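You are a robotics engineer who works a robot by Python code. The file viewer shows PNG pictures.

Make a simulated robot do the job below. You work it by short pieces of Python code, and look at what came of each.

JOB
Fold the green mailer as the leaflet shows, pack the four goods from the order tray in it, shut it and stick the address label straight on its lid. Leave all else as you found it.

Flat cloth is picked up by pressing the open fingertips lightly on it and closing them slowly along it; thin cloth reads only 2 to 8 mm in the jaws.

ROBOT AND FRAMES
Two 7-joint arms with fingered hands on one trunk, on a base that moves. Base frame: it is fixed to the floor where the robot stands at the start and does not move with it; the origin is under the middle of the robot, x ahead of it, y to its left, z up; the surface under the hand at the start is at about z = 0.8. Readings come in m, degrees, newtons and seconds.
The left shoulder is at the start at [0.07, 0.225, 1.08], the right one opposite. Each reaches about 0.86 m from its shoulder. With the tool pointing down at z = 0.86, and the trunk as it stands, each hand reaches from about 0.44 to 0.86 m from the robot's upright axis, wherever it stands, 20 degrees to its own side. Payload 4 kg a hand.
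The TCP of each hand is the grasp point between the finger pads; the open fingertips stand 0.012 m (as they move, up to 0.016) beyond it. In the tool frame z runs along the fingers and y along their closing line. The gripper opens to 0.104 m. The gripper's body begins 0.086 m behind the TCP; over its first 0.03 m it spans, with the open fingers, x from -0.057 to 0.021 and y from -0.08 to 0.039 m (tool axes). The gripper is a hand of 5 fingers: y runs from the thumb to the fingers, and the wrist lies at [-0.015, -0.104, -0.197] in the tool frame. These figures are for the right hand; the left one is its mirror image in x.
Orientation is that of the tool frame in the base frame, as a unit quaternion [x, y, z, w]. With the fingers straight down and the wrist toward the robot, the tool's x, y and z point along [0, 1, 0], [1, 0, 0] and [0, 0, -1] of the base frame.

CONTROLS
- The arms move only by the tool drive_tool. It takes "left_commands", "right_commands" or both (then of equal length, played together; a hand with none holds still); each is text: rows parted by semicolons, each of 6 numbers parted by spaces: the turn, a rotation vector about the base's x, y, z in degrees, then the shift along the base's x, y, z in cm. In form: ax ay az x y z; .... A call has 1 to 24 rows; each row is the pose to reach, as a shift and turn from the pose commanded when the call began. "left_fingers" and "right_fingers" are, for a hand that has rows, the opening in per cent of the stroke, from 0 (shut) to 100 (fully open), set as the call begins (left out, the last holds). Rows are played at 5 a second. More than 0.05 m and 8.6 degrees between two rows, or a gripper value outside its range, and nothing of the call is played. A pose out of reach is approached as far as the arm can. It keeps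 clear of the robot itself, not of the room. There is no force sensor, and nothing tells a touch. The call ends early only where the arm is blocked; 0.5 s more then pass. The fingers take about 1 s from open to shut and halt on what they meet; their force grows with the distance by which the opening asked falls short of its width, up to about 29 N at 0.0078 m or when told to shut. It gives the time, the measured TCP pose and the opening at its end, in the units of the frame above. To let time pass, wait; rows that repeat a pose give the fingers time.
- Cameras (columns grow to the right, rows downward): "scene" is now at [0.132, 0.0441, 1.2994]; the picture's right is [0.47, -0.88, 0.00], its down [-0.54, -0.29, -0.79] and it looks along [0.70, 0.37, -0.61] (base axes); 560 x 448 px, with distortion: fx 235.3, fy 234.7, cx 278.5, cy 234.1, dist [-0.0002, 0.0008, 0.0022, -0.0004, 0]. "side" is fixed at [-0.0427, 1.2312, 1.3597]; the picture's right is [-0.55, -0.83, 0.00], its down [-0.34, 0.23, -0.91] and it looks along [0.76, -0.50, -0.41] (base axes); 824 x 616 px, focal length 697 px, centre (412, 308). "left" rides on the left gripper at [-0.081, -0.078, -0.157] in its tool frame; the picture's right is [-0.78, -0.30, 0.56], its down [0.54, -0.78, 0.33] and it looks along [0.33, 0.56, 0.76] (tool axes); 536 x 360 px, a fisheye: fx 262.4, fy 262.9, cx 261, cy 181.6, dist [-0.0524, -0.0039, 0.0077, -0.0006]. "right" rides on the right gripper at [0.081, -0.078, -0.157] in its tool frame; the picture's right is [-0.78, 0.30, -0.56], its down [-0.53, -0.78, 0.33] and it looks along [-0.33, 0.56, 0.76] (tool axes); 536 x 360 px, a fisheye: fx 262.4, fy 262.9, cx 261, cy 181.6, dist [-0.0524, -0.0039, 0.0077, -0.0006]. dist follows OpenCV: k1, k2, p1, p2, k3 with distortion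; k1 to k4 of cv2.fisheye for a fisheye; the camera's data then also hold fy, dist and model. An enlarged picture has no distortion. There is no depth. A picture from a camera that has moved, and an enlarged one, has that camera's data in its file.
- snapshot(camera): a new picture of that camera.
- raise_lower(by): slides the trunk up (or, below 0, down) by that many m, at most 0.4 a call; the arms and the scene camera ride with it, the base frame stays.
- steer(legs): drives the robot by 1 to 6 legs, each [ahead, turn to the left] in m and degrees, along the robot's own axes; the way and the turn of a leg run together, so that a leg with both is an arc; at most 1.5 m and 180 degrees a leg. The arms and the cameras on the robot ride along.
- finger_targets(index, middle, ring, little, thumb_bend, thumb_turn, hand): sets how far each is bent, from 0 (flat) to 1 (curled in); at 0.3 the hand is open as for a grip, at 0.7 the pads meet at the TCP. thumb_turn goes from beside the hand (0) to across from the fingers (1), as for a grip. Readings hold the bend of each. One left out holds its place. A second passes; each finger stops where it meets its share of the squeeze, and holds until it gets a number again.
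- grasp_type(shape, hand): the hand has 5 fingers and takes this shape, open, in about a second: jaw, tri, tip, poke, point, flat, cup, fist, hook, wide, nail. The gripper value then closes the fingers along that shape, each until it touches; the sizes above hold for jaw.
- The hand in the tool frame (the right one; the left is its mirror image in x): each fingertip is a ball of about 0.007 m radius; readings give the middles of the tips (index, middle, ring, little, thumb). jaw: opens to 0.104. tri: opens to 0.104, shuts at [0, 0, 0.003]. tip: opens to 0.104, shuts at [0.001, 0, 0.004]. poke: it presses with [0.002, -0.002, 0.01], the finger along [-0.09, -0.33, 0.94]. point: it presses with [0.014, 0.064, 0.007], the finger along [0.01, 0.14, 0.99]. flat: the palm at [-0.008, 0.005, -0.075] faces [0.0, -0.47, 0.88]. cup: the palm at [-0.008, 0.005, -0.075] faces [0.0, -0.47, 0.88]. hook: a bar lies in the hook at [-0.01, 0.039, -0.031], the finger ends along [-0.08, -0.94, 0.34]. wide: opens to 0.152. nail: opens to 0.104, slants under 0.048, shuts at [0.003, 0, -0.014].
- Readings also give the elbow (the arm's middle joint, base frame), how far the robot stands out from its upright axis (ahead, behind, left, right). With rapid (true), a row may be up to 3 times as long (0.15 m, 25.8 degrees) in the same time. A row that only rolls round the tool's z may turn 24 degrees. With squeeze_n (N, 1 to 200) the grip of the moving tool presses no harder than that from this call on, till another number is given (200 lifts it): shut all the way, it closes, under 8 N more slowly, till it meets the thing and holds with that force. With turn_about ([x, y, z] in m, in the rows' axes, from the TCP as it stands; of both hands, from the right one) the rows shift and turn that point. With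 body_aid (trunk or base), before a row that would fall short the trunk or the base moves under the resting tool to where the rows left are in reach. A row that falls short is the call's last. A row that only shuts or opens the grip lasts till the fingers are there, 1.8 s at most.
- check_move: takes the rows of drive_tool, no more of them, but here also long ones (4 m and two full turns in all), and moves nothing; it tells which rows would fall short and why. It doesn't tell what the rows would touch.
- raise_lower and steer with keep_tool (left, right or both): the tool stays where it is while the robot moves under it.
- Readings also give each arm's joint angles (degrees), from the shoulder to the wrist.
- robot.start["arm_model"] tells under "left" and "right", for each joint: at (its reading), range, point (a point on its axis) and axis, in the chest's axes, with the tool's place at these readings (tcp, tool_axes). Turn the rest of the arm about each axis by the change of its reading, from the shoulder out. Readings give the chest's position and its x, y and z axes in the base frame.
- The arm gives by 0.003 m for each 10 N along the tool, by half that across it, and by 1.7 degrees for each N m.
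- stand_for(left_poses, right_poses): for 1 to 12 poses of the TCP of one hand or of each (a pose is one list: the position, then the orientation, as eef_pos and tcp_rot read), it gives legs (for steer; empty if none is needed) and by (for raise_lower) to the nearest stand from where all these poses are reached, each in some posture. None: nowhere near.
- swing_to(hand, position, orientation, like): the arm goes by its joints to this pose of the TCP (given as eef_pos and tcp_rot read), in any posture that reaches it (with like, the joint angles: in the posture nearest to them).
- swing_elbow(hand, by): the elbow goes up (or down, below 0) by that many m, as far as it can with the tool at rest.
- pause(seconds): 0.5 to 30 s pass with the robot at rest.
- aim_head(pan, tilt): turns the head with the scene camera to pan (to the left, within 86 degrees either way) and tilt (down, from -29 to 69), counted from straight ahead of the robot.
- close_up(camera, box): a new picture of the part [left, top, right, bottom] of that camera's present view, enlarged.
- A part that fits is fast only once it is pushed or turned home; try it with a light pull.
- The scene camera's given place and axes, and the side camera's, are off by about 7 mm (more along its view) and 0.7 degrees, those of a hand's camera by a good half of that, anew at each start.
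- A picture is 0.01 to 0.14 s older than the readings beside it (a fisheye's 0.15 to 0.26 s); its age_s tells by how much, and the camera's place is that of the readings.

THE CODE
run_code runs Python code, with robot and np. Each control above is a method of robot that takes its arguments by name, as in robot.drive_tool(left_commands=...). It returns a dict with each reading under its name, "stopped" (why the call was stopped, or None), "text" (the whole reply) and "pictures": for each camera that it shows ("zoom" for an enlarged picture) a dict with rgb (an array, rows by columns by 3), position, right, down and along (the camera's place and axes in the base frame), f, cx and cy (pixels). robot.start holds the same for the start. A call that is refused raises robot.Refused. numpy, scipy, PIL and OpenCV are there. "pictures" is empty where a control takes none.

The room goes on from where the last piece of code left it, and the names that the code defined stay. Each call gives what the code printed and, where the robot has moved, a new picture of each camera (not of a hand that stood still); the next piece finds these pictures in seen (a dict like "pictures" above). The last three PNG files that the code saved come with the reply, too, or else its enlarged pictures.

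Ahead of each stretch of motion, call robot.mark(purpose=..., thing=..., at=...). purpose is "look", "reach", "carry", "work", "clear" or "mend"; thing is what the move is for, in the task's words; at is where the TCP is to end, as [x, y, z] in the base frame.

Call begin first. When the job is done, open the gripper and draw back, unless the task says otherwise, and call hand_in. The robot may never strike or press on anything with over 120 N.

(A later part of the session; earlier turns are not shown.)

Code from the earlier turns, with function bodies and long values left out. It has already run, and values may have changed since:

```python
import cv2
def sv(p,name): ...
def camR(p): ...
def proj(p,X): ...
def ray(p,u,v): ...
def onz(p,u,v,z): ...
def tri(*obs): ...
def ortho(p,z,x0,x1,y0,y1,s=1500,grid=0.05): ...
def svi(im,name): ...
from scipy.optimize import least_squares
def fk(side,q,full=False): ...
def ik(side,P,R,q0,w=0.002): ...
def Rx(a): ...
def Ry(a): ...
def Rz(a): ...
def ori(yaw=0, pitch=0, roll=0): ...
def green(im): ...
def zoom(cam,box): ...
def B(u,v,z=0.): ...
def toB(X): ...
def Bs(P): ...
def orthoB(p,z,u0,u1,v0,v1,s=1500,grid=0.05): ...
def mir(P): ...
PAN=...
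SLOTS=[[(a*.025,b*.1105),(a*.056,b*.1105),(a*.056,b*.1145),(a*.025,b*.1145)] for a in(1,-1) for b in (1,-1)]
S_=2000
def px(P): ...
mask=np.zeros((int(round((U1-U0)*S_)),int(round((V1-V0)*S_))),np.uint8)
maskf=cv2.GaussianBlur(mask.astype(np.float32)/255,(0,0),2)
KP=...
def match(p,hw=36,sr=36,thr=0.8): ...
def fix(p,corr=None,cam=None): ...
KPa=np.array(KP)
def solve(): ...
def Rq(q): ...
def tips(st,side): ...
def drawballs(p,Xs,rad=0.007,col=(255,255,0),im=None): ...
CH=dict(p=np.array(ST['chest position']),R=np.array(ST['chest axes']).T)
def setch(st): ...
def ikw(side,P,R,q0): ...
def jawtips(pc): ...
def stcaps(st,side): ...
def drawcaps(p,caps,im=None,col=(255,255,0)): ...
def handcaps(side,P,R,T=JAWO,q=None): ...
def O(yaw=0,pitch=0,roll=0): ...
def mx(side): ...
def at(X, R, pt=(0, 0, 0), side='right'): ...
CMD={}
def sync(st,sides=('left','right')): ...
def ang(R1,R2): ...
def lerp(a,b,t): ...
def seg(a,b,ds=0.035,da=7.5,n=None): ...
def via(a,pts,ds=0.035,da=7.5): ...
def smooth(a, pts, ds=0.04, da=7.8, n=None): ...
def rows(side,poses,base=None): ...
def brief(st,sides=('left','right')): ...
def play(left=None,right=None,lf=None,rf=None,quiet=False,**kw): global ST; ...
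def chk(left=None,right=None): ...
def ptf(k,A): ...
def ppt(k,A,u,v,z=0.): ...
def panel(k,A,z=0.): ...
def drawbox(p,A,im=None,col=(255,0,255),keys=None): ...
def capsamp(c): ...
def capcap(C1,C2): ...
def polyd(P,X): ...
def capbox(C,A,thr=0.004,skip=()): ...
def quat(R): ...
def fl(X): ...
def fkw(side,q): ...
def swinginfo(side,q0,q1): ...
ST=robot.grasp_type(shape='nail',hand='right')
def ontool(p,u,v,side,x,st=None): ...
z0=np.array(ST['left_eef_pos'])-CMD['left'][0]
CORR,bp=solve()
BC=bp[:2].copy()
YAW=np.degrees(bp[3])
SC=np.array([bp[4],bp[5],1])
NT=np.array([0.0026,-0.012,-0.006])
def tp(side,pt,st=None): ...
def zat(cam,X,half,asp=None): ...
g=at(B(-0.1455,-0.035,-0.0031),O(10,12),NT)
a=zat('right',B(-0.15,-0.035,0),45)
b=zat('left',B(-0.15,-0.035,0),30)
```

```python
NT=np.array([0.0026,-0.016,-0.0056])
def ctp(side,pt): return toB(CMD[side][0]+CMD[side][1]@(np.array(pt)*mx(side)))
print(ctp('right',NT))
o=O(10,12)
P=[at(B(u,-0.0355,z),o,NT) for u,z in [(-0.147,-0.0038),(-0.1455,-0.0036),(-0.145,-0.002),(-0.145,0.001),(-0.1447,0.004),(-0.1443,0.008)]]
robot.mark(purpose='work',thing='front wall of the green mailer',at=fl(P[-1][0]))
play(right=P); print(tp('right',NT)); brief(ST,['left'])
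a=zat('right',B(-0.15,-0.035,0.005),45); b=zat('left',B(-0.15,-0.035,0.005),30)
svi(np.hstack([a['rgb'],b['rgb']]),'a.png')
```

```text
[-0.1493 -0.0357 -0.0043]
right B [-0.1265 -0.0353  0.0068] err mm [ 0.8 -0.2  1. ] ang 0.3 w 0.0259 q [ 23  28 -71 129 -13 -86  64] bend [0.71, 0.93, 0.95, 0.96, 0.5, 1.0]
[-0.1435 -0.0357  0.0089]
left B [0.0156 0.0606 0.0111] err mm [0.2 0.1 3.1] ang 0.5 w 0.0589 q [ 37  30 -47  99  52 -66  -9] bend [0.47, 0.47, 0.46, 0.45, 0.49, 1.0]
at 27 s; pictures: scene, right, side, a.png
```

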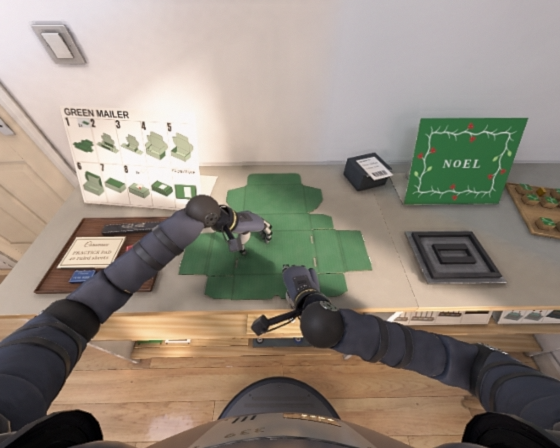

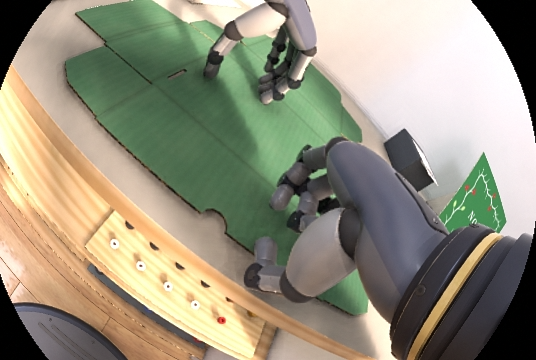

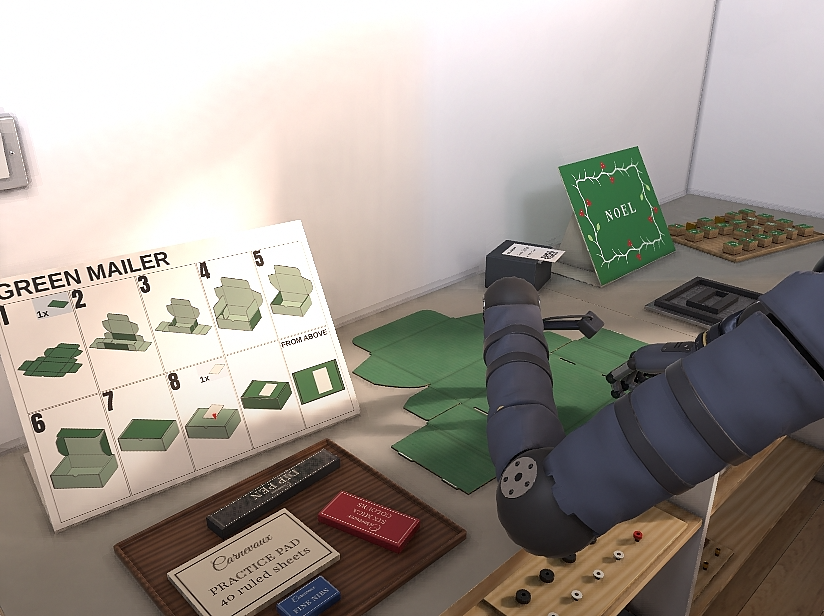

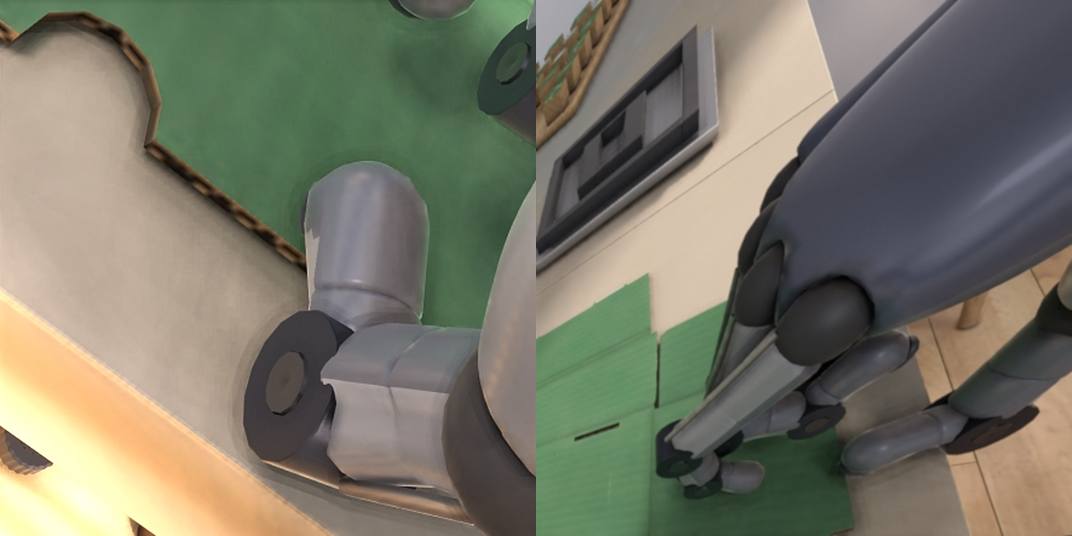

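```python
def remask():
    global maskf,KP
    m=np.zeros_like(mask)
    for k,P in PAN.items(): cv2.fillPoly(m,[np.round(px(np.array(P)*SC[:2])*16).astype(np.int32)],255,cv2.LINE_AA,4)
    for P in SLOTS: cv2.fillPoly(m,[np.round(px(np.array(P)*SC[:2])*16).astype(np.int32)],0,cv2.LINE_AA,4)
    maskf=cv2.GaussianBlur(m.astype(np.float32)/255,(0,0),2); KP=[tuple(k) for k in KPa*SC[:2]]
remask()
def refit(pics,use=None,apply=True,sr=30):
    global BC,YAW
    Aa=[];bb=[]
    for p_ in pics:
        o=[x for x in match(p_,sr=sr,thr=0.85) if use is None or x[0] in use]; print([(i,tuple(int(a) for a in d)) for i,_,_,d in o])
        for i,_,_,d in o:
            u,v=KP[i]; Aa+=[[1,0,-v],[0,1,u]]; bb+=[-d[1]/S_,-d[0]/S_]
    Aa=np.array(Aa);bb=np.array(bb); s=least_squares(lambda x:(Aa@x-bb)*1000,np.zeros(3),loss='soft_l1',f_scale=.5).x
    print('shift mm',(s[:2]*1000).round(1),'yaw',np.degrees(s[2]).round(2))
    if apply: BC=B(s[0],s[1])[:2]; YAW+=np.degrees(s[2])
refit([fix(zoom('scene',[170,165,385,310]))])
c=zat('right',B(-0.15,0.04,0.0),80); svi(np.hstack([drawbox(c,{}),drawbox(b,{})]),'a.png')
```

```text
[(0, (3, -7)), (2, (0, -5)), (4, (1, -1)), (5, (0, 0)), (7, (1, -3)), (9, (-4, -2)), (10, (-6, -3)), (11, (-6, -4)), (13, (-1, -5)), (14, (1, -5)), (15, (-2, -8)), (16, (0, -11)), (17, (1, -7)), (18, (-2, -6)), (19, (2, -8)), (20, (-3, -8)), (21, (-6, -8)), (22, (-6, -7)), (23, (-8, -7)), (24, (-2, -7))]
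shift mm [2.5 0.3] yaw 0.47
at 27 s; pictures: a.png
```

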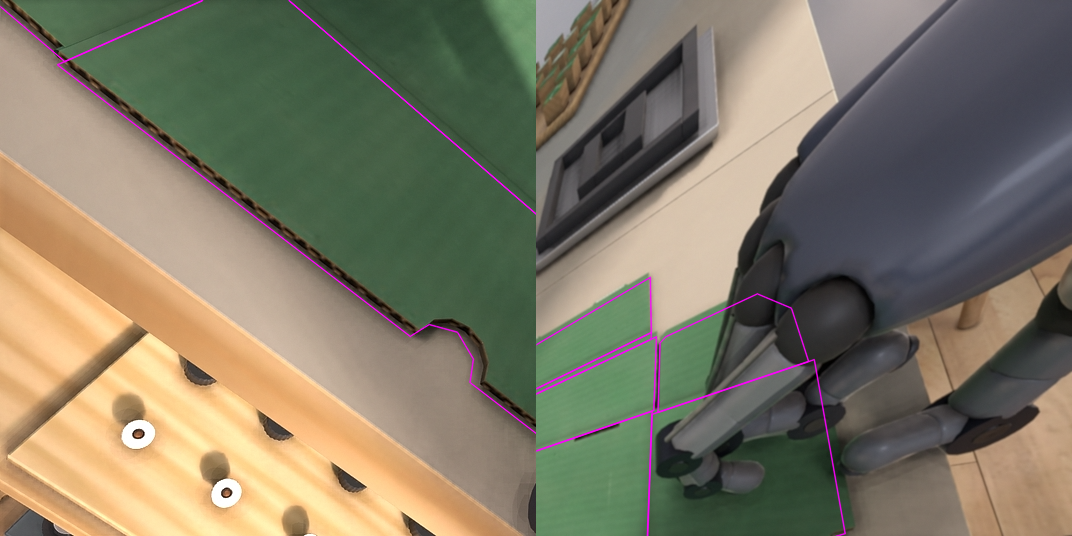

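```python
o=O(10,12)
P=[at(B(u,-0.033,z),o,NT) for u,z in [(-0.154,0.004),(-0.154,-0.002),(-0.152,-0.0036),(-0.149,-0.0036),(-0.147,-0.0034),(-0.1465,-0.002),(-0.146,0.0),(-0.145,0.0025)]]
robot.mark(purpose='mend',thing='front wall of the green mailer',at=fl(P[-1][0]))
play(right=P); print(tp('right',NT),ST['right_fingertips']); brief(ST,['left'])
a=zat('right',B(-0.15,-0.025,0.003),35); b=zat('left',B(-0.15,-0.035,0.003),30)
svi(np.hstack([a['rgb'],b['rgb']]),'a.png')
```

```text
right B [-0.1285 -0.0338 -0.0009] err mm [-0.5 -1.2 -1.2] ang 0.2 w 0.0267 q [ 23  28 -71 128 -13 -85  64] bend [0.71, 0.93, 0.95, 0.96, 0.5, 1.0]
[-0.1455 -0.0342  0.0012] [[0.002, 0.0201, -0.0142], [-0.0085, -0.0042, -0.0467], [-0.0248, -0.0067, -0.055], [-0.0371, -0.0075, -0.0621], [0.0021, -0.0224, -0.0137]]
left B [0.0137 0.0602 0.0111] err mm [0.3 0.1 3.1] ang 0.4 w 0.0594 q [ 37  30 -47  99  52 -66  -9] bend [0.47, 0.47, 0.46, 0.45, 0.49, 1.0]
at 29 s; pictures: scene, right, side, a.png
```

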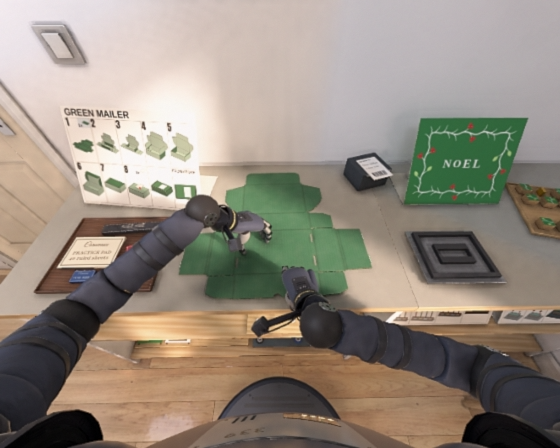

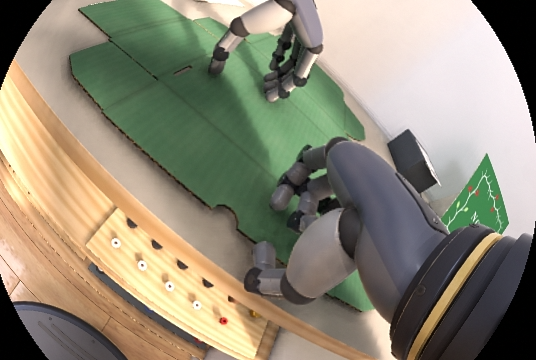

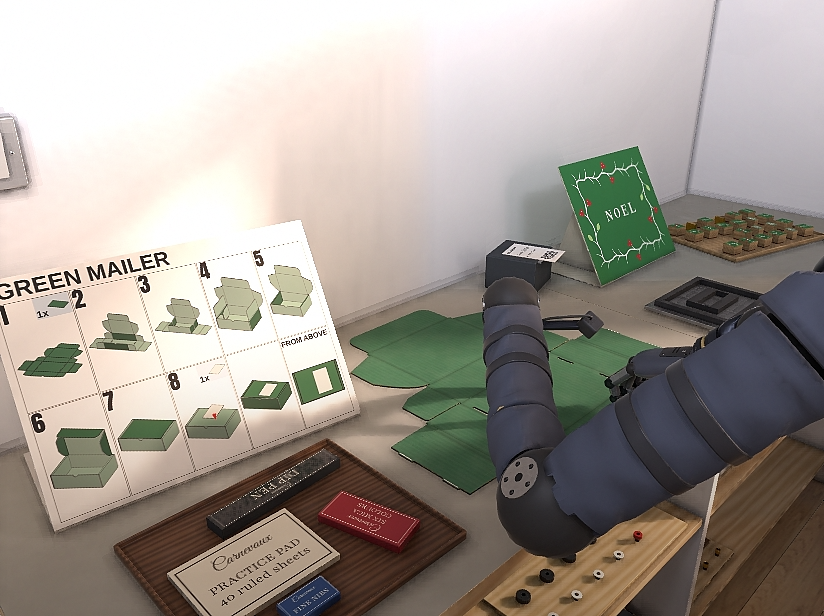

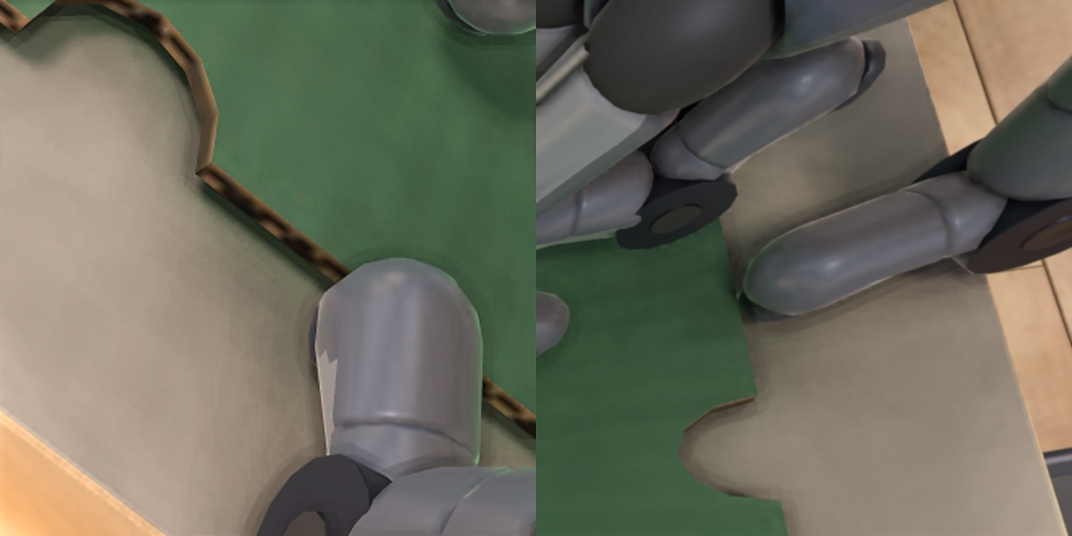

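```python
def arc(hu,hz,r,th): return np.array([hu-r*np.cos(np.radians(th)),hz+r*np.sin(np.radians(th))])
hu=-0.145+0.0732
P=[]
for th,ex,pit in [(6,.0008,13),(9.5,.0018,15),(13,.0027,17),(17,.0034,19),(21,.004,21),(26,.0043,23),(32,.0045,25)]:
    u,z=arc(hu,-0.0015,0.0733,th); P.append(at(B(u+ex,-0.033,z),O(10,pit),NT))
robot.mark(purpose='work',thing='front wall of the green mailer',at=fl(P[-1][0]))
play(left=[(CMD['left'][0]-[0,0,0.0015],CMD['left'][1])],right=P); print(tp('right',NT),ST['right_fingertips'])
a=zat('right',B(-0.135,-0.025,0.03),60); b=zat('left',B(-0.13,-0.035,0.03),45)
svi(np.hstack([a['rgb'],b['rgb']]),'a.png')
```

```text
left B [0.014 0.06  0.011] err mm [ 0.7 -0.1  4.5] ang 0.4 w 0.0594 q [ 37  30 -47  99  52 -66  -9] bend [0.47, 0.47, 0.46, 0.45, 0.49, 1.0]
right B [-0.1118 -0.0331  0.0401] err mm [ 0.6 -0.4  1.1] ang 0.3 w 0.0259 q [ 23  30 -74 131 -27 -81  67] bend [0.71, 0.93, 0.95, 0.96, 0.5, 1.0]
[-0.1289 -0.0335  0.0383] [[0.002, 0.0201, -0.0142], [-0.0085, -0.0042, -0.0467], [-0.0248, -0.0067, -0.055], [-0.0371, -0.0075, -0.0621], [0.0014, -0.0199, -0.0144]]
at 31 s; pictures: scene, right, side, a.png
```

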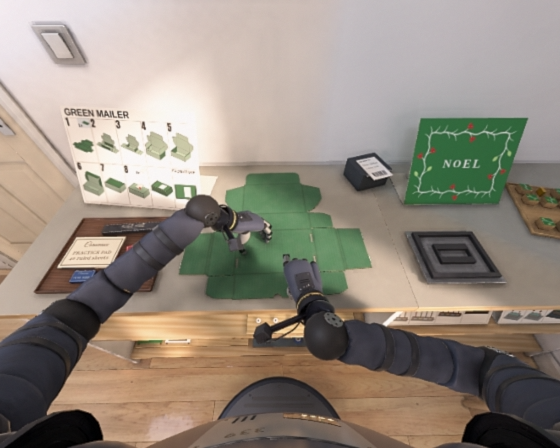

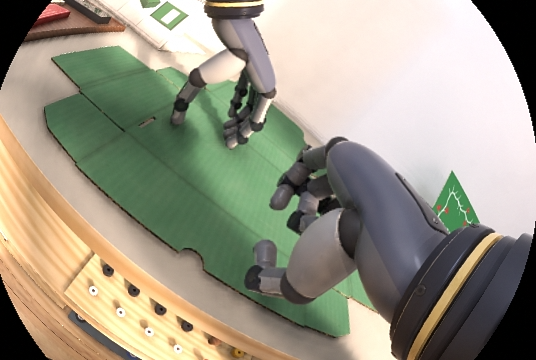

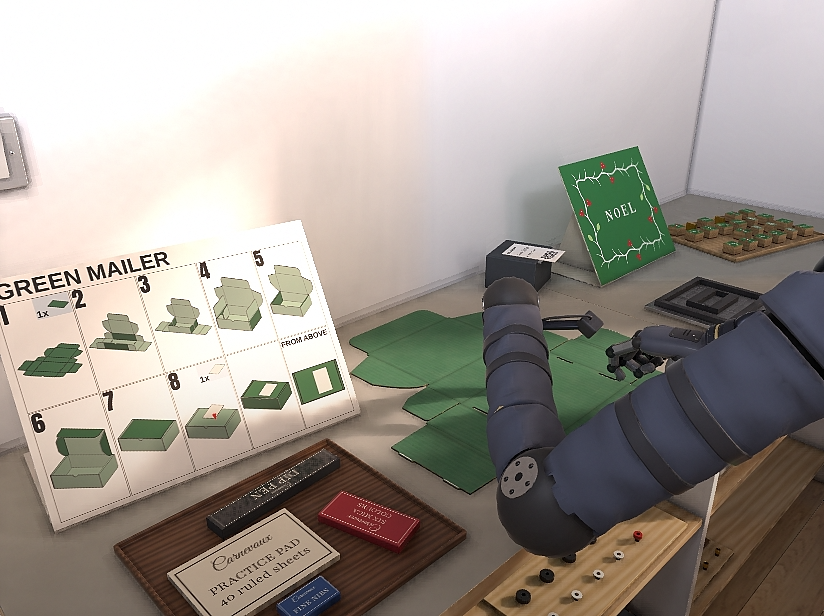

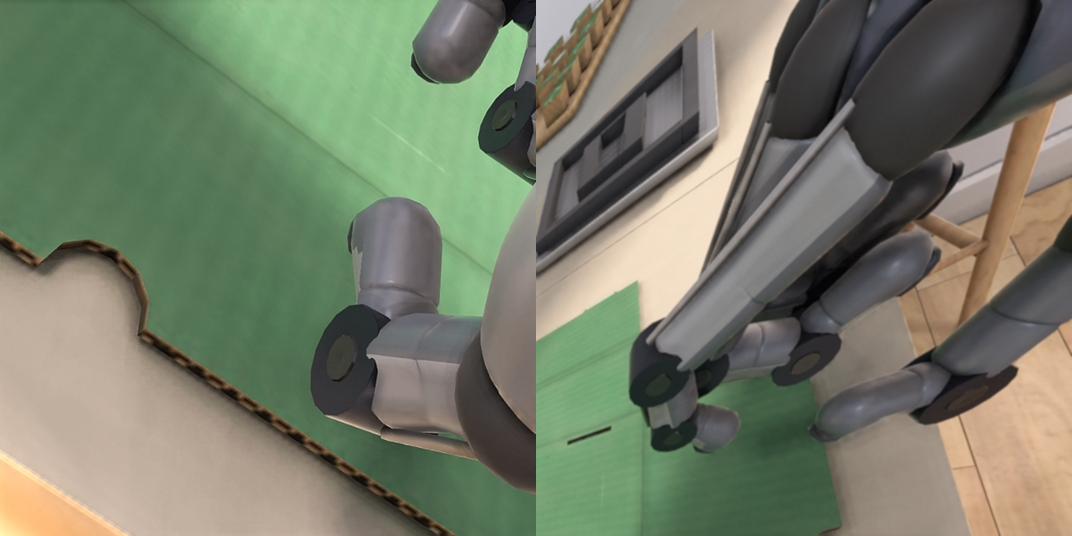

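```python
refit([fix(zoom('scene',[170,165,385,310]))],use=[1,2,3,4,5,6,8,9,10,11,13,14,15,16,17,18,20,21,22,23])
c=zat('right',B(-0.14,0.05,0.0),90); d=zat('left',B(-0.14,0.03,0.0),90)
def multi(p,k,A,vals):
    im=p['rgb'].copy()
    for v,col in zip(vals,[(255,0,255),(255,255,0),(0,255,255),(255,128,0),(255,255,255)]): im=drawbox(p,{**A,k:v},im,col,keys=[k])
    return im
svi(np.hstack([multi(c,'front',{},[0,5,10]),multi(d,'front',{},[0,5,10])]),'a.png')
svi(np.hstack([c['rgb'],d['rgb']]),'b.png')
```

```text
[(2, (2, 1)), (4, (3, 2)), (5, (3, 2)), (9, (-8, -1)), (10, (-10, -3)), (11, (-11, -4)), (13, (-1, -16)), (15, (-3, -13)), (16, (2, -17)), (17, (4, -13)), (18, (-3, -11)), (20, (-4, -12)), (21, (-11, -12)), (22, (-11, -11)), (23, (-13, -9))]
shift mm [ 3.2 -0.1] yaw 0.99
at 31 s; pictures: a.png, b.png
```

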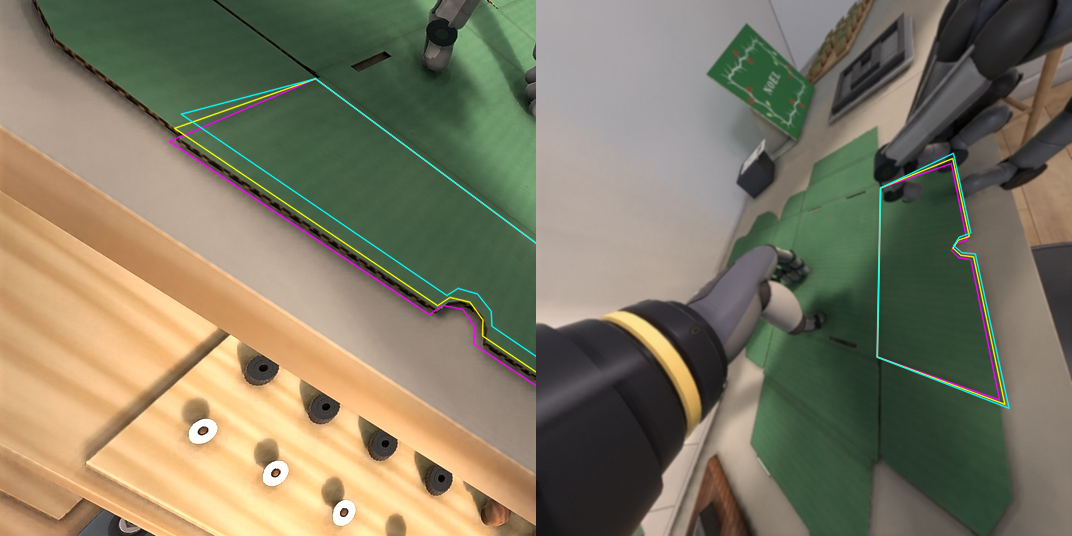

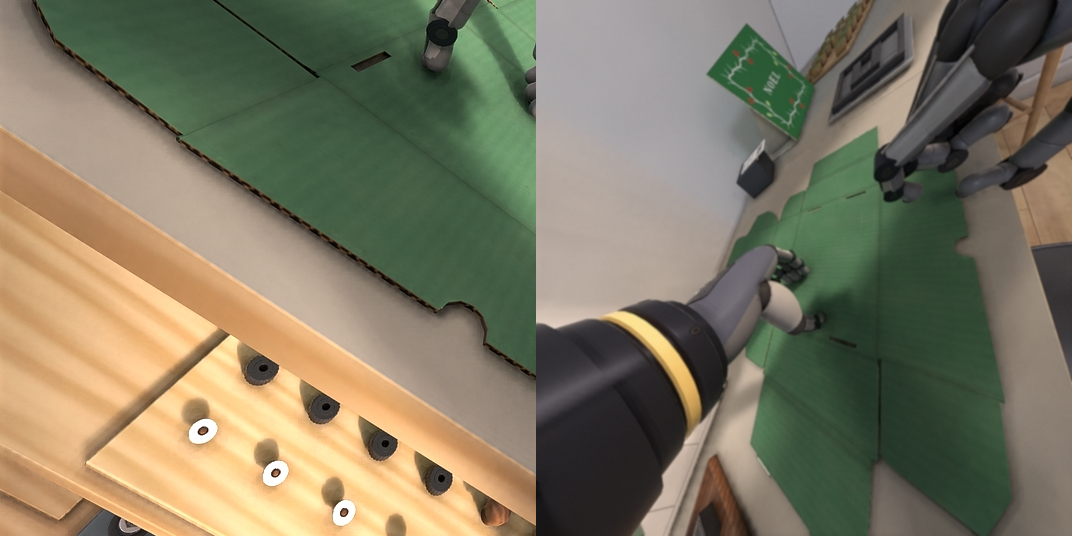

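```python
o=O(10,21)
P=[at(B(u,-0.033,z),o,NT) for u,z in [(-0.15,0.022),(-0.156,0.004),(-0.156,-0.002),(-0.153,-0.003),(-0.149,-0.003),(-0.1455,-0.003),(-0.1455,-0.001),(-0.145,0.002),(-0.1445,0.005)]]
robot.mark(purpose='mend',thing='front wall of the green mailer',at=fl(P[-1][0]))
play(right=P); print(tp('right',NT),ST['right_fingertips']); brief(ST,['left'])
a=zat('right',B(-0.15,-0.025,0.005),35); b=zat('left',B(-0.15,-0.035,0.005),30)
svi(np.hstack([a['rgb'],b['rgb']]),'a.png')
c=zat('right',B(-0.14,0.05,0.0),90)
svi(multi(c,'front',{},[0,5,10]),'b.png')
```

```text
right B [-0.1285 -0.0324  0.0062] err mm [-1.1  0.2  0.7] ang 0.2 w 0.0263 q [ 21  31 -74 128 -24 -79  68] bend [0.71, 0.93, 0.95, 0.96, 0.5, 1.0]
[-0.1456 -0.0328  0.0057] [[0.002, 0.0201, -0.0142], [-0.0085, -0.0042, -0.0467], [-0.0248, -0.0067, -0.055], [-0.0371, -0.0075, -0.0621], [0.0031, -0.021, -0.0158]]
left B [0.0118 0.0599 0.011 ] err mm [ 0.6 -0.1  4.5] ang 0.4 w 0.0594 q [ 37  30 -47  99  52 -66  -9] bend [0.47, 0.47, 0.46, 0.45, 0.49, 1.0]
at 33 s; pictures: scene, right, side, a.png, b.png
```

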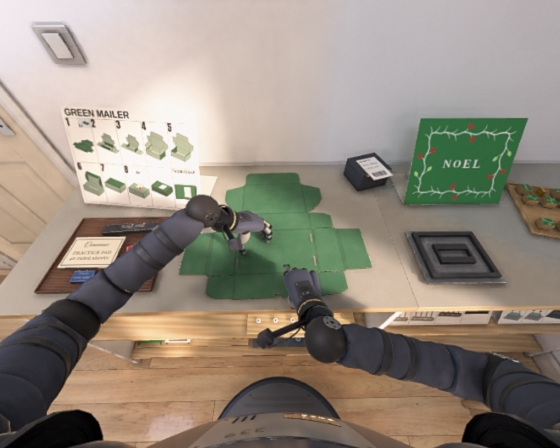

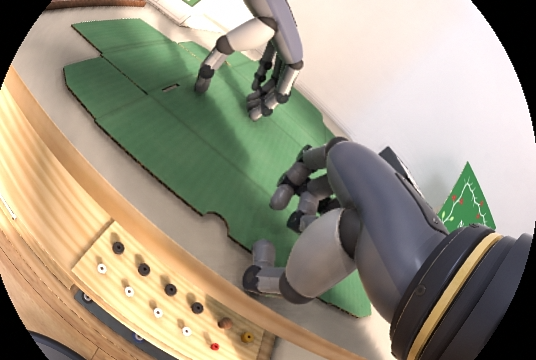

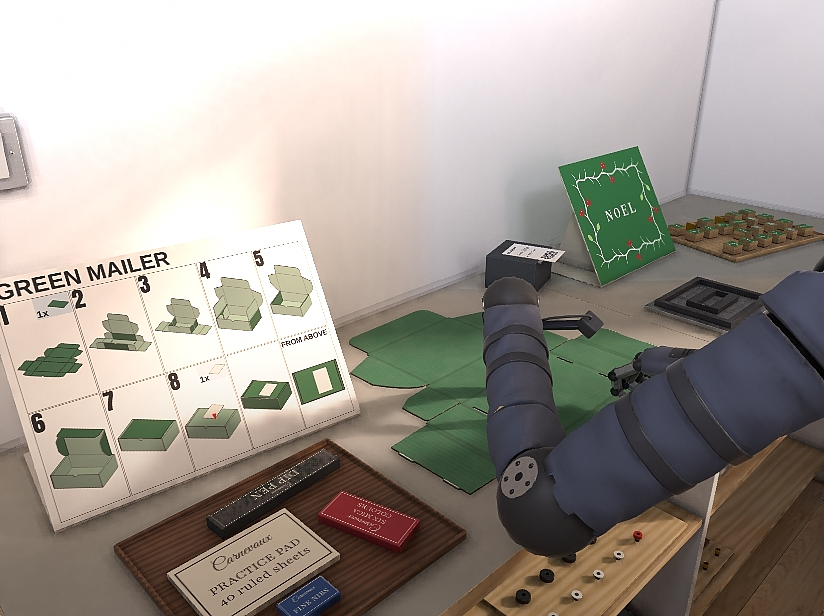

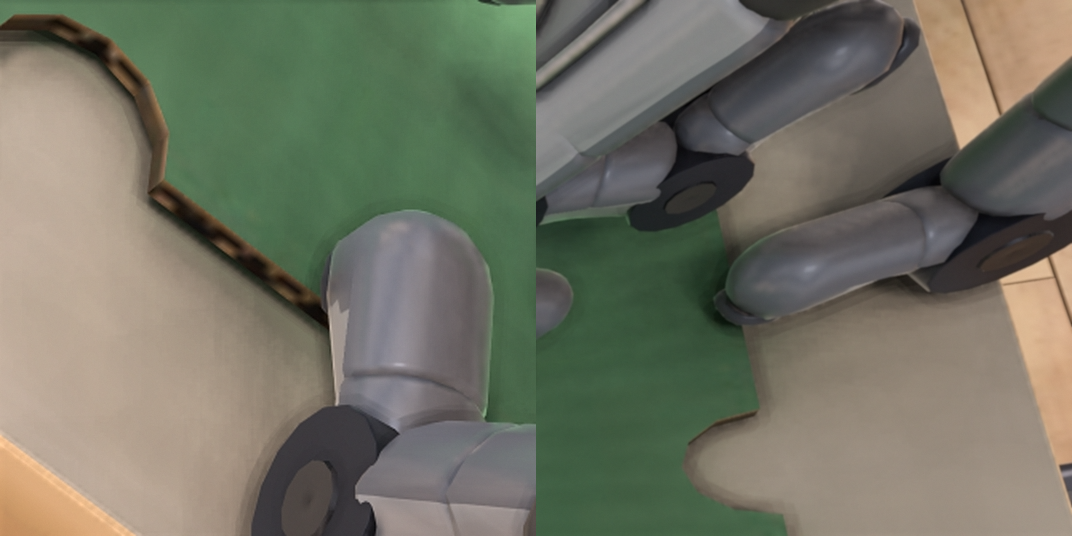

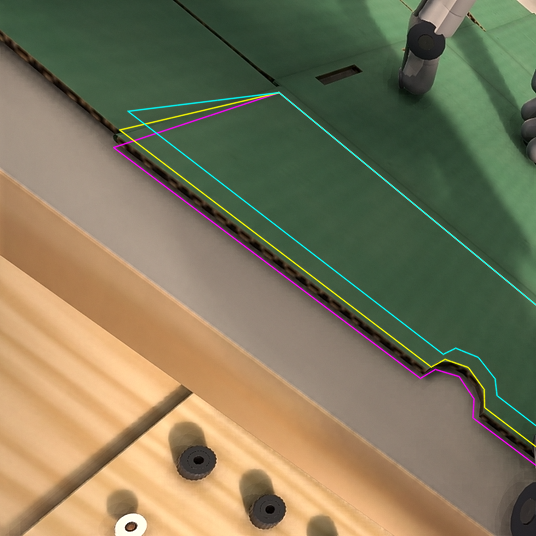

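```python
tgt=CMD['left'][0]-0.124*CH['R'][:,0]
robot.mark(purpose='work',thing='green mailer (slide its front over the bench edge)',at=fl(tgt))
ST=robot.grasp_type(shape='jaw',hand='right') if False else ST
play(left=[(CMD['left'][0]+[0,0,0.0015],CMD['left'][1])],right=seg(CMD['right'],at(B(-0.165,-0.035,0.03),O(10,30),NT),n=3))
def ride(fn,**kw):
    global ST
    c0=(CH['p'].copy(),CH['R'].copy()); ST=fn(**kw); setch(ST); keep=kw.get('keep_tool')
    dR=CH['R']@c0[1].T; dR=Rz(np.degrees(np.arctan2(dR[1,0],dR[0,0])))
    for s in CMD:
        if keep in(s,'both'): continue
        CMD[s]=(CH['p']+dR@(CMD[s][0]-c0[0]),dR@CMD[s][1])
    print('stopped',ST['stopped'],'chest',CH['p'],'heading',np.degrees(np.arctan2(CH['R'][1,0],CH['R'][0,0])).round(2)); brief(ST)
ride(robot.steer,legs=[[-0.124,0]])
```

```text
left B [0.0117 0.06   0.0111] err mm [0.5 0.  3.1] ang 0.4 w 0.0594 q [ 37  30 -47  99  52 -66  -9] bend [0.47, 0.47, 0.46, 0.45, 0.49, 1.0]
right B [-0.1478 -0.0344  0.0334] err mm [0.3 0.3 0.2] ang 0.3 w 0.0263 q [ 17  33 -78 133 -39 -79  71] bend [0.71, 0.93, 0.95, 0.96, 0.5, 1.0]
stopped None chest [-0.0141  0.4175  1.1797] heading 8.82
left B [-0.1122  0.065   0.0125] err mm [-1.2  1.1  3.7] ang 0.5 w 0.0595 q [ 37  30 -47  99  52 -66  -9] bend [0.48, 0.48, 0.46, 0.45, 0.48, 0.99]
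right B [-0.2715 -0.0292  0.0314] err mm [-1.   1.3 -2.6] ang 0.3 w 0.0263 q [ 17  33 -78 133 -39 -79  71] bend [0.71, 0.93, 0.95, 0.96, 0.5, 1.0]
at 35 s; pictures: scene, right, left, side
```

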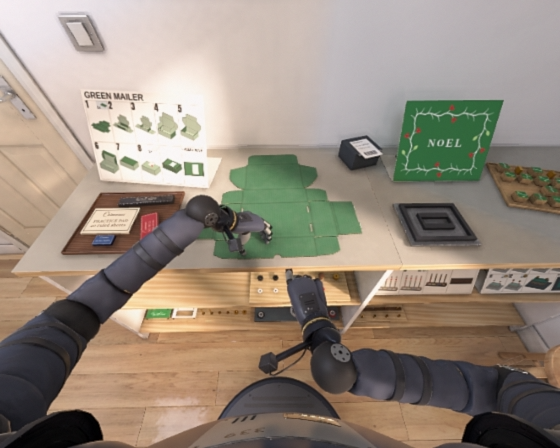

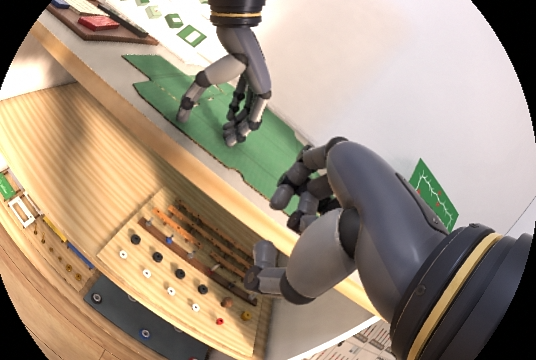

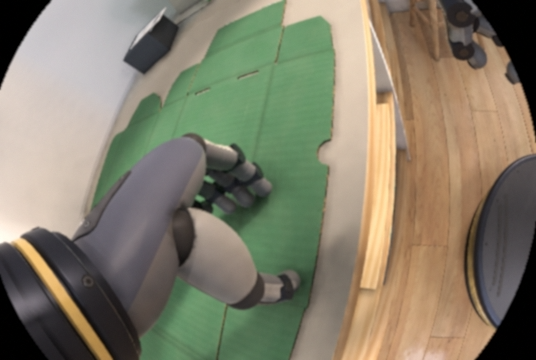

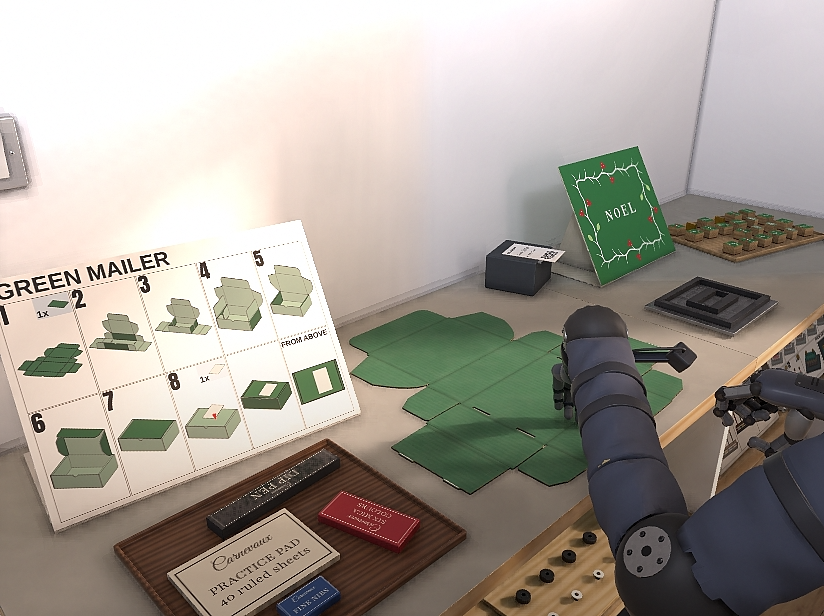

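```python
sync(ST,['right']); CMD['left']=(np.array(ST['left_eef_pos'])-[0,0,0.003],CMD['left'][1])
hv=at(B(0.012,0.085,0.016),O(-55,0),side='left')
robot.mark(purpose='mend',thing='floor of the green mailer',at=fl(hv[0]))
play(left=smooth(CMD['left'],[(CMD['left'][0]+[0.01,0,0.025],hv[1]),(hv[0]+[-0.02,0,0.02],hv[1]),(hv[0]+[0,0,0.006],hv[1])],ds=0.03),lf=100)
ST=robot.grasp_type(shape='wide',hand='left'); print(ST['left_fingertips'],ST['left_bend']); print(toB(tips(ST,'left')))
refit([fix(zoom('scene',[190,145,375,270]))],use=[1,2,3,4,5,6,8,9,10,11,13,14,15,16,17,18,20,21,22,23])
```

```text
left B [0.0116 0.0854 0.0254] err mm [-0.4  0.4  3.4] ang 0.4 w 0.0952 q [ 51  20 -44  68  61 -64 -26] bend [0.3, 0.3, 0.3, 0.31, 0.35, 0.97]
[[-0.0062, 0.0816, -0.014], [0.0114, 0.0825, -0.0122], [0.028, 0.0798, -0.0141], [0.0449, 0.0743, -0.0329], [0.0011, -0.0832, -0.015]] [0.14, 0.17, 0.16, 0.05, 0.0, 1.0]
[[ 0.0531  0.0149  0.0392]
 [ 0.0681  0.0242  0.0374]
 [ 0.0801  0.0359  0.0394]
 [ 0.0908  0.0501  0.0582]
 [-0.0351  0.1543  0.0396]]
[(1, (0, 3)), (2, (0, 2)), (3, (1, 2)), (5, (0, 0)), (6, (-1, 2)), (9, (1, 0)), (10, (0, -1)), (11, (1, -1)), (13, (0, 3)), (14, (1, 2)), (15, (-1, 1)), (16, (0, -2)), (17, (1, 0)), (18, (0, 1)), (20, (0, 0)), (21, (-2, -1)), (22, (-1, -1)), (23, (-2, -1))]
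shift mm [-0.2 -0.1] yaw 0.07
at 38 s; pictures: scene, left, side, 109_zoom.png
```

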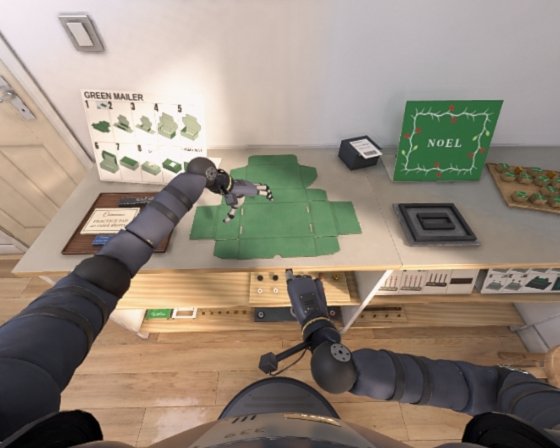

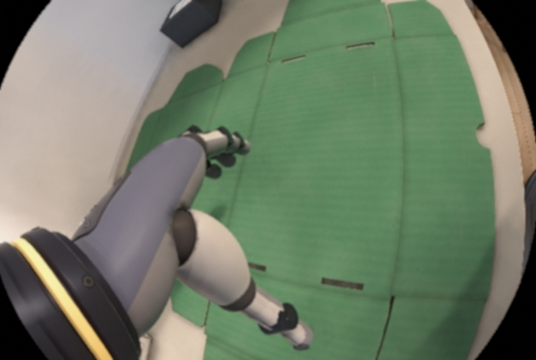

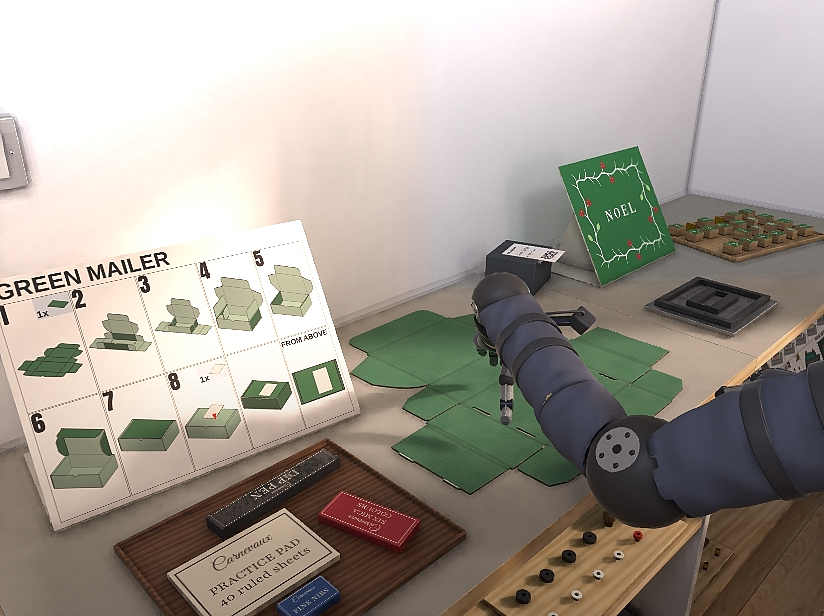

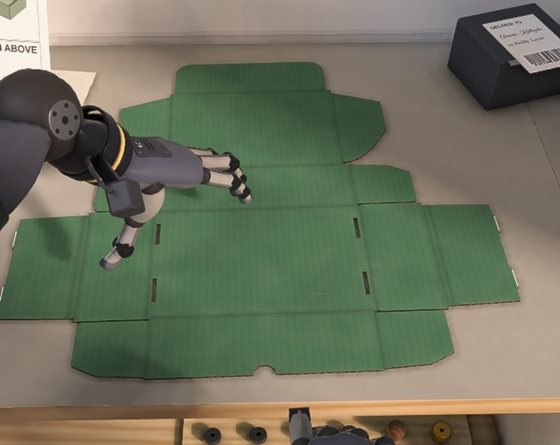

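```python
sync(ST,['left'])
TYAW=10.1; TN_=np.array([np.cos(np.radians(TYAW)),np.sin(np.radians(TYAW)),0]); TE=np.array([0.6154,0.5297,0.8])-0.1735*TN_
h0=at(B(0.008,0.095,-0.0105),O(-72,0),side='left')
dR=Rz(TYAW-YAW); c0=B(0,0); c1=c0-0.124*TN_
h1=(c1+dR@(h0[0]-c0),dR@h0[1])
robot.mark(purpose='work',thing='green mailer (slide its front over the bench edge)',at=fl(h1[0]))
play(left=seg(CMD['left'],(h0[0]+[0,0,0.009],h0[1]),n=4)+seg((h0[0]+[0,0,0.009],h0[1]),h0,n=3)); print(toB(tips(ST,'left')))
hm=lerp(h0,h1,0.33)
play(left=seg(h0,hm,n=4)); print(toB(tips(ST,'left')))
```

```text
left B [ 0.0091  0.0939 -0.0078] err mm [ 1.1 -1.1  2.7] ang 0.7 w 0.1521 q [ 52  18 -44  54  73 -68 -54] bend [0.14, 0.15, 0.13, 0.0, 0.0, 1.0]
[[ 0.0283  0.0145  0.0072]
 [ 0.0449  0.0176  0.0072]
 [ 0.0617  0.0231  0.0107]
 [ 0.0759  0.036   0.0289]
 [-0.0165  0.1743  0.0074]]
left B [-0.0325  0.0946 -0.0087] err mm [-0.4 -1.4  1.8] ang 0.7 w 0.1521 q [ 47  23 -44  69  71 -68 -47] bend [0.14, 0.16, 0.13, 0.0, 0.0, 1.0]
[[-0.0143  0.015   0.0063]
 [ 0.0024  0.019   0.0059]
 [ 0.0193  0.0232  0.0097]
 [ 0.0343  0.0354  0.0281]
 [-0.0555  0.1752  0.0055]]
at 41 s; pictures: scene, left, side
```

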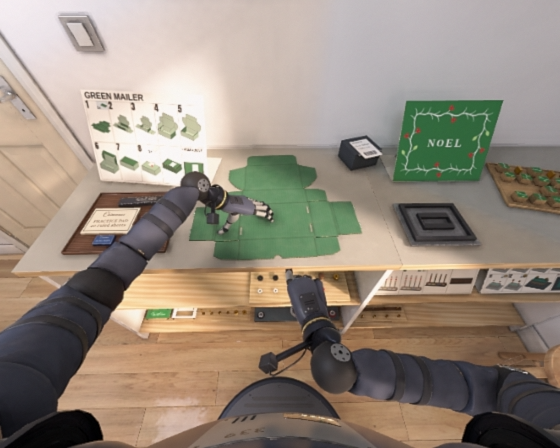

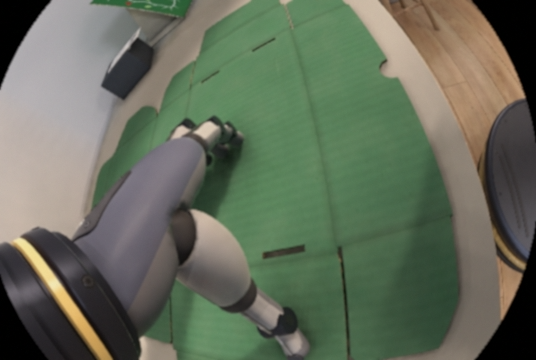

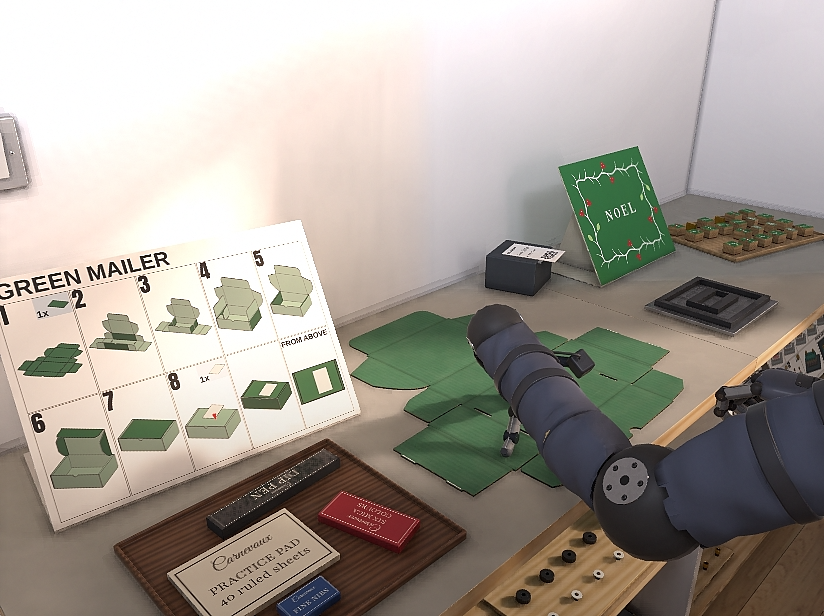

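```python
USE=[1,2,3,4,5,6,8,9,10,11,13,14,15,16,17,18,20,21,22,23]
refit([fix(zoom('scene',[190,145,375,270]))],use=USE)
MW=np.array([-0.0114,0.0825,-0.0122])
WIDE=np.array([[0.0062,0.0816,-0.014],[-0.0114,0.0825,-0.0122],[-0.028,0.0798,-0.0141],[-0.0449,0.0743,-0.0329],[0,-0.0832,-0.015]])
o=O(0,-12)
def hook(side,u,z): return at(B(u,0.235*(1 if side=='left' else -1),z),o,MW,side)
Lp=smooth(CMD['left'],[(CMD['left'][0]+[0,0,0.04],CMD['left'][1]),hook('left',0.085,0.045),hook('left',0.092,0.008)])
Rp=smooth(CMD['right'],[(CMD['right'][0]+[0.02,-0.03,0.05],O(5,15)),hook('right',0.07,0.06),hook('right',0.092,0.008)],n=len(Lp))
Lp=smooth(CMD['left'],[(CMD['left'][0]+[0,0,0.04],CMD['left'][1]),hook('left',0.085,0.045),hook('left',0.092,0.008)],n=len(Rp))
for s,Pp in(('left',Lp),('right',Rp)):
    print([capbox(handcaps(s,*p_,WIDE),{},thr=0.002) for p_ in Pp])
    print([round(max(toB(c[2])[0] for c in handcaps(s,*p_,WIDE)),3) for p_ in Pp])
chk(Lp,Rp)
robot.mark(purpose='mend',thing='side panels of the green mailer',at=fl(Rp[-1][0]))
ST=robot.grasp_type(shape='wide',hand='right')
play(Lp,Rp); print(toB(tips(ST,'left')),toB(tips(ST,'right')))
```

```text
[(2, (0, 7)), (3, (-1, 10)), (5, (0, 7)), (9, (-4, 7)), (10, (-6, 7)), (11, (-6, 6)), (13, (-1, 5)), (14, (0, 6)), (15, (-3, 2)), (16, (0, -1)), (17, (1, 1)), (18, (-3, 3)), (20, (-3, 2)), (21, (-7, 2)), (22, (-7, 2)), (23, (-9, 3))]
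shift mm [-2.5  0.5] yaw 0.48
[{}, {}, {}, {}, {}, {}, {}, {}, {}, {}, {}]
[np.float64(0.041), np.float64(0.051), np.float64(0.06), np.float64(0.067), np.float64(0.073), np.float64(0.078), np.float64(0.081), np.float64(0.083), np.float64(0.084), np.float64(0.086), np.float64(0.092)]
[{}, {}, {}, {}, {}, {}, {}, {}, {}, {}, {}]
[np.float64(-0.191), np.float64(-0.166), np.float64(-0.136), np.float64(-0.105), np.float64(-0.074), np.float64(-0.044), np.float64(-0.013), np.float64(0.017), np.float64(0.047), np.float64(0.075), np.float64(0.092)]
every row is in reach
left fingertips at the last pose, as now bent (base frame): [[0.662, 0.762, 0.812], [0.659, 0.779, 0.812], [0.657, 0.796, 0.815], [0.651, 0.813, 0.835], [0.502, 0.736, 0.847]]
right fingertips at the last pose, as now bent (base frame): [[0.695, 0.32, 0.827], [0.681, 0.306, 0.865], [0.683, 0.29, 0.873], [0.686, 0.278, 0.88], [0.656, 0.312, 0.837]]
left B [0.0089 0.2229 0.0121] err mm [ 0.1 -0.7 -1.1] ang 0.2 w 0.151 q [ 47  29 -41  76  36 -78  30] bend [0.14, 0.16, 0.13, 0.0, 0.0, 1.0]
right B [ 0.0088 -0.2252  0.0149] err mm [ 0.  -1.6  1.7] ang 0.1 w 0.1517 q [ 53  25 -47  67  40 -74  24] bend [0.14, 0.16, 0.13, 0.02, 0.0, 1.0]
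[[ 0.0916  0.2165  0.0089]
 [ 0.0924  0.2342  0.0069]
 [ 0.0944  0.2511  0.0118]
 [ 0.0914  0.269   0.0313]
 [-0.0697  0.2226  0.0453]] [[ 0.0924 -0.2193  0.0116]
 [ 0.0929 -0.2357  0.01  ]
 [ 0.0944 -0.253   0.0145]
 [ 0.0898 -0.2697  0.0336]
 [-0.0697 -0.2254  0.0464]]
at 45 s; pictures: scene, right, left, side, 114_zoom.png
```

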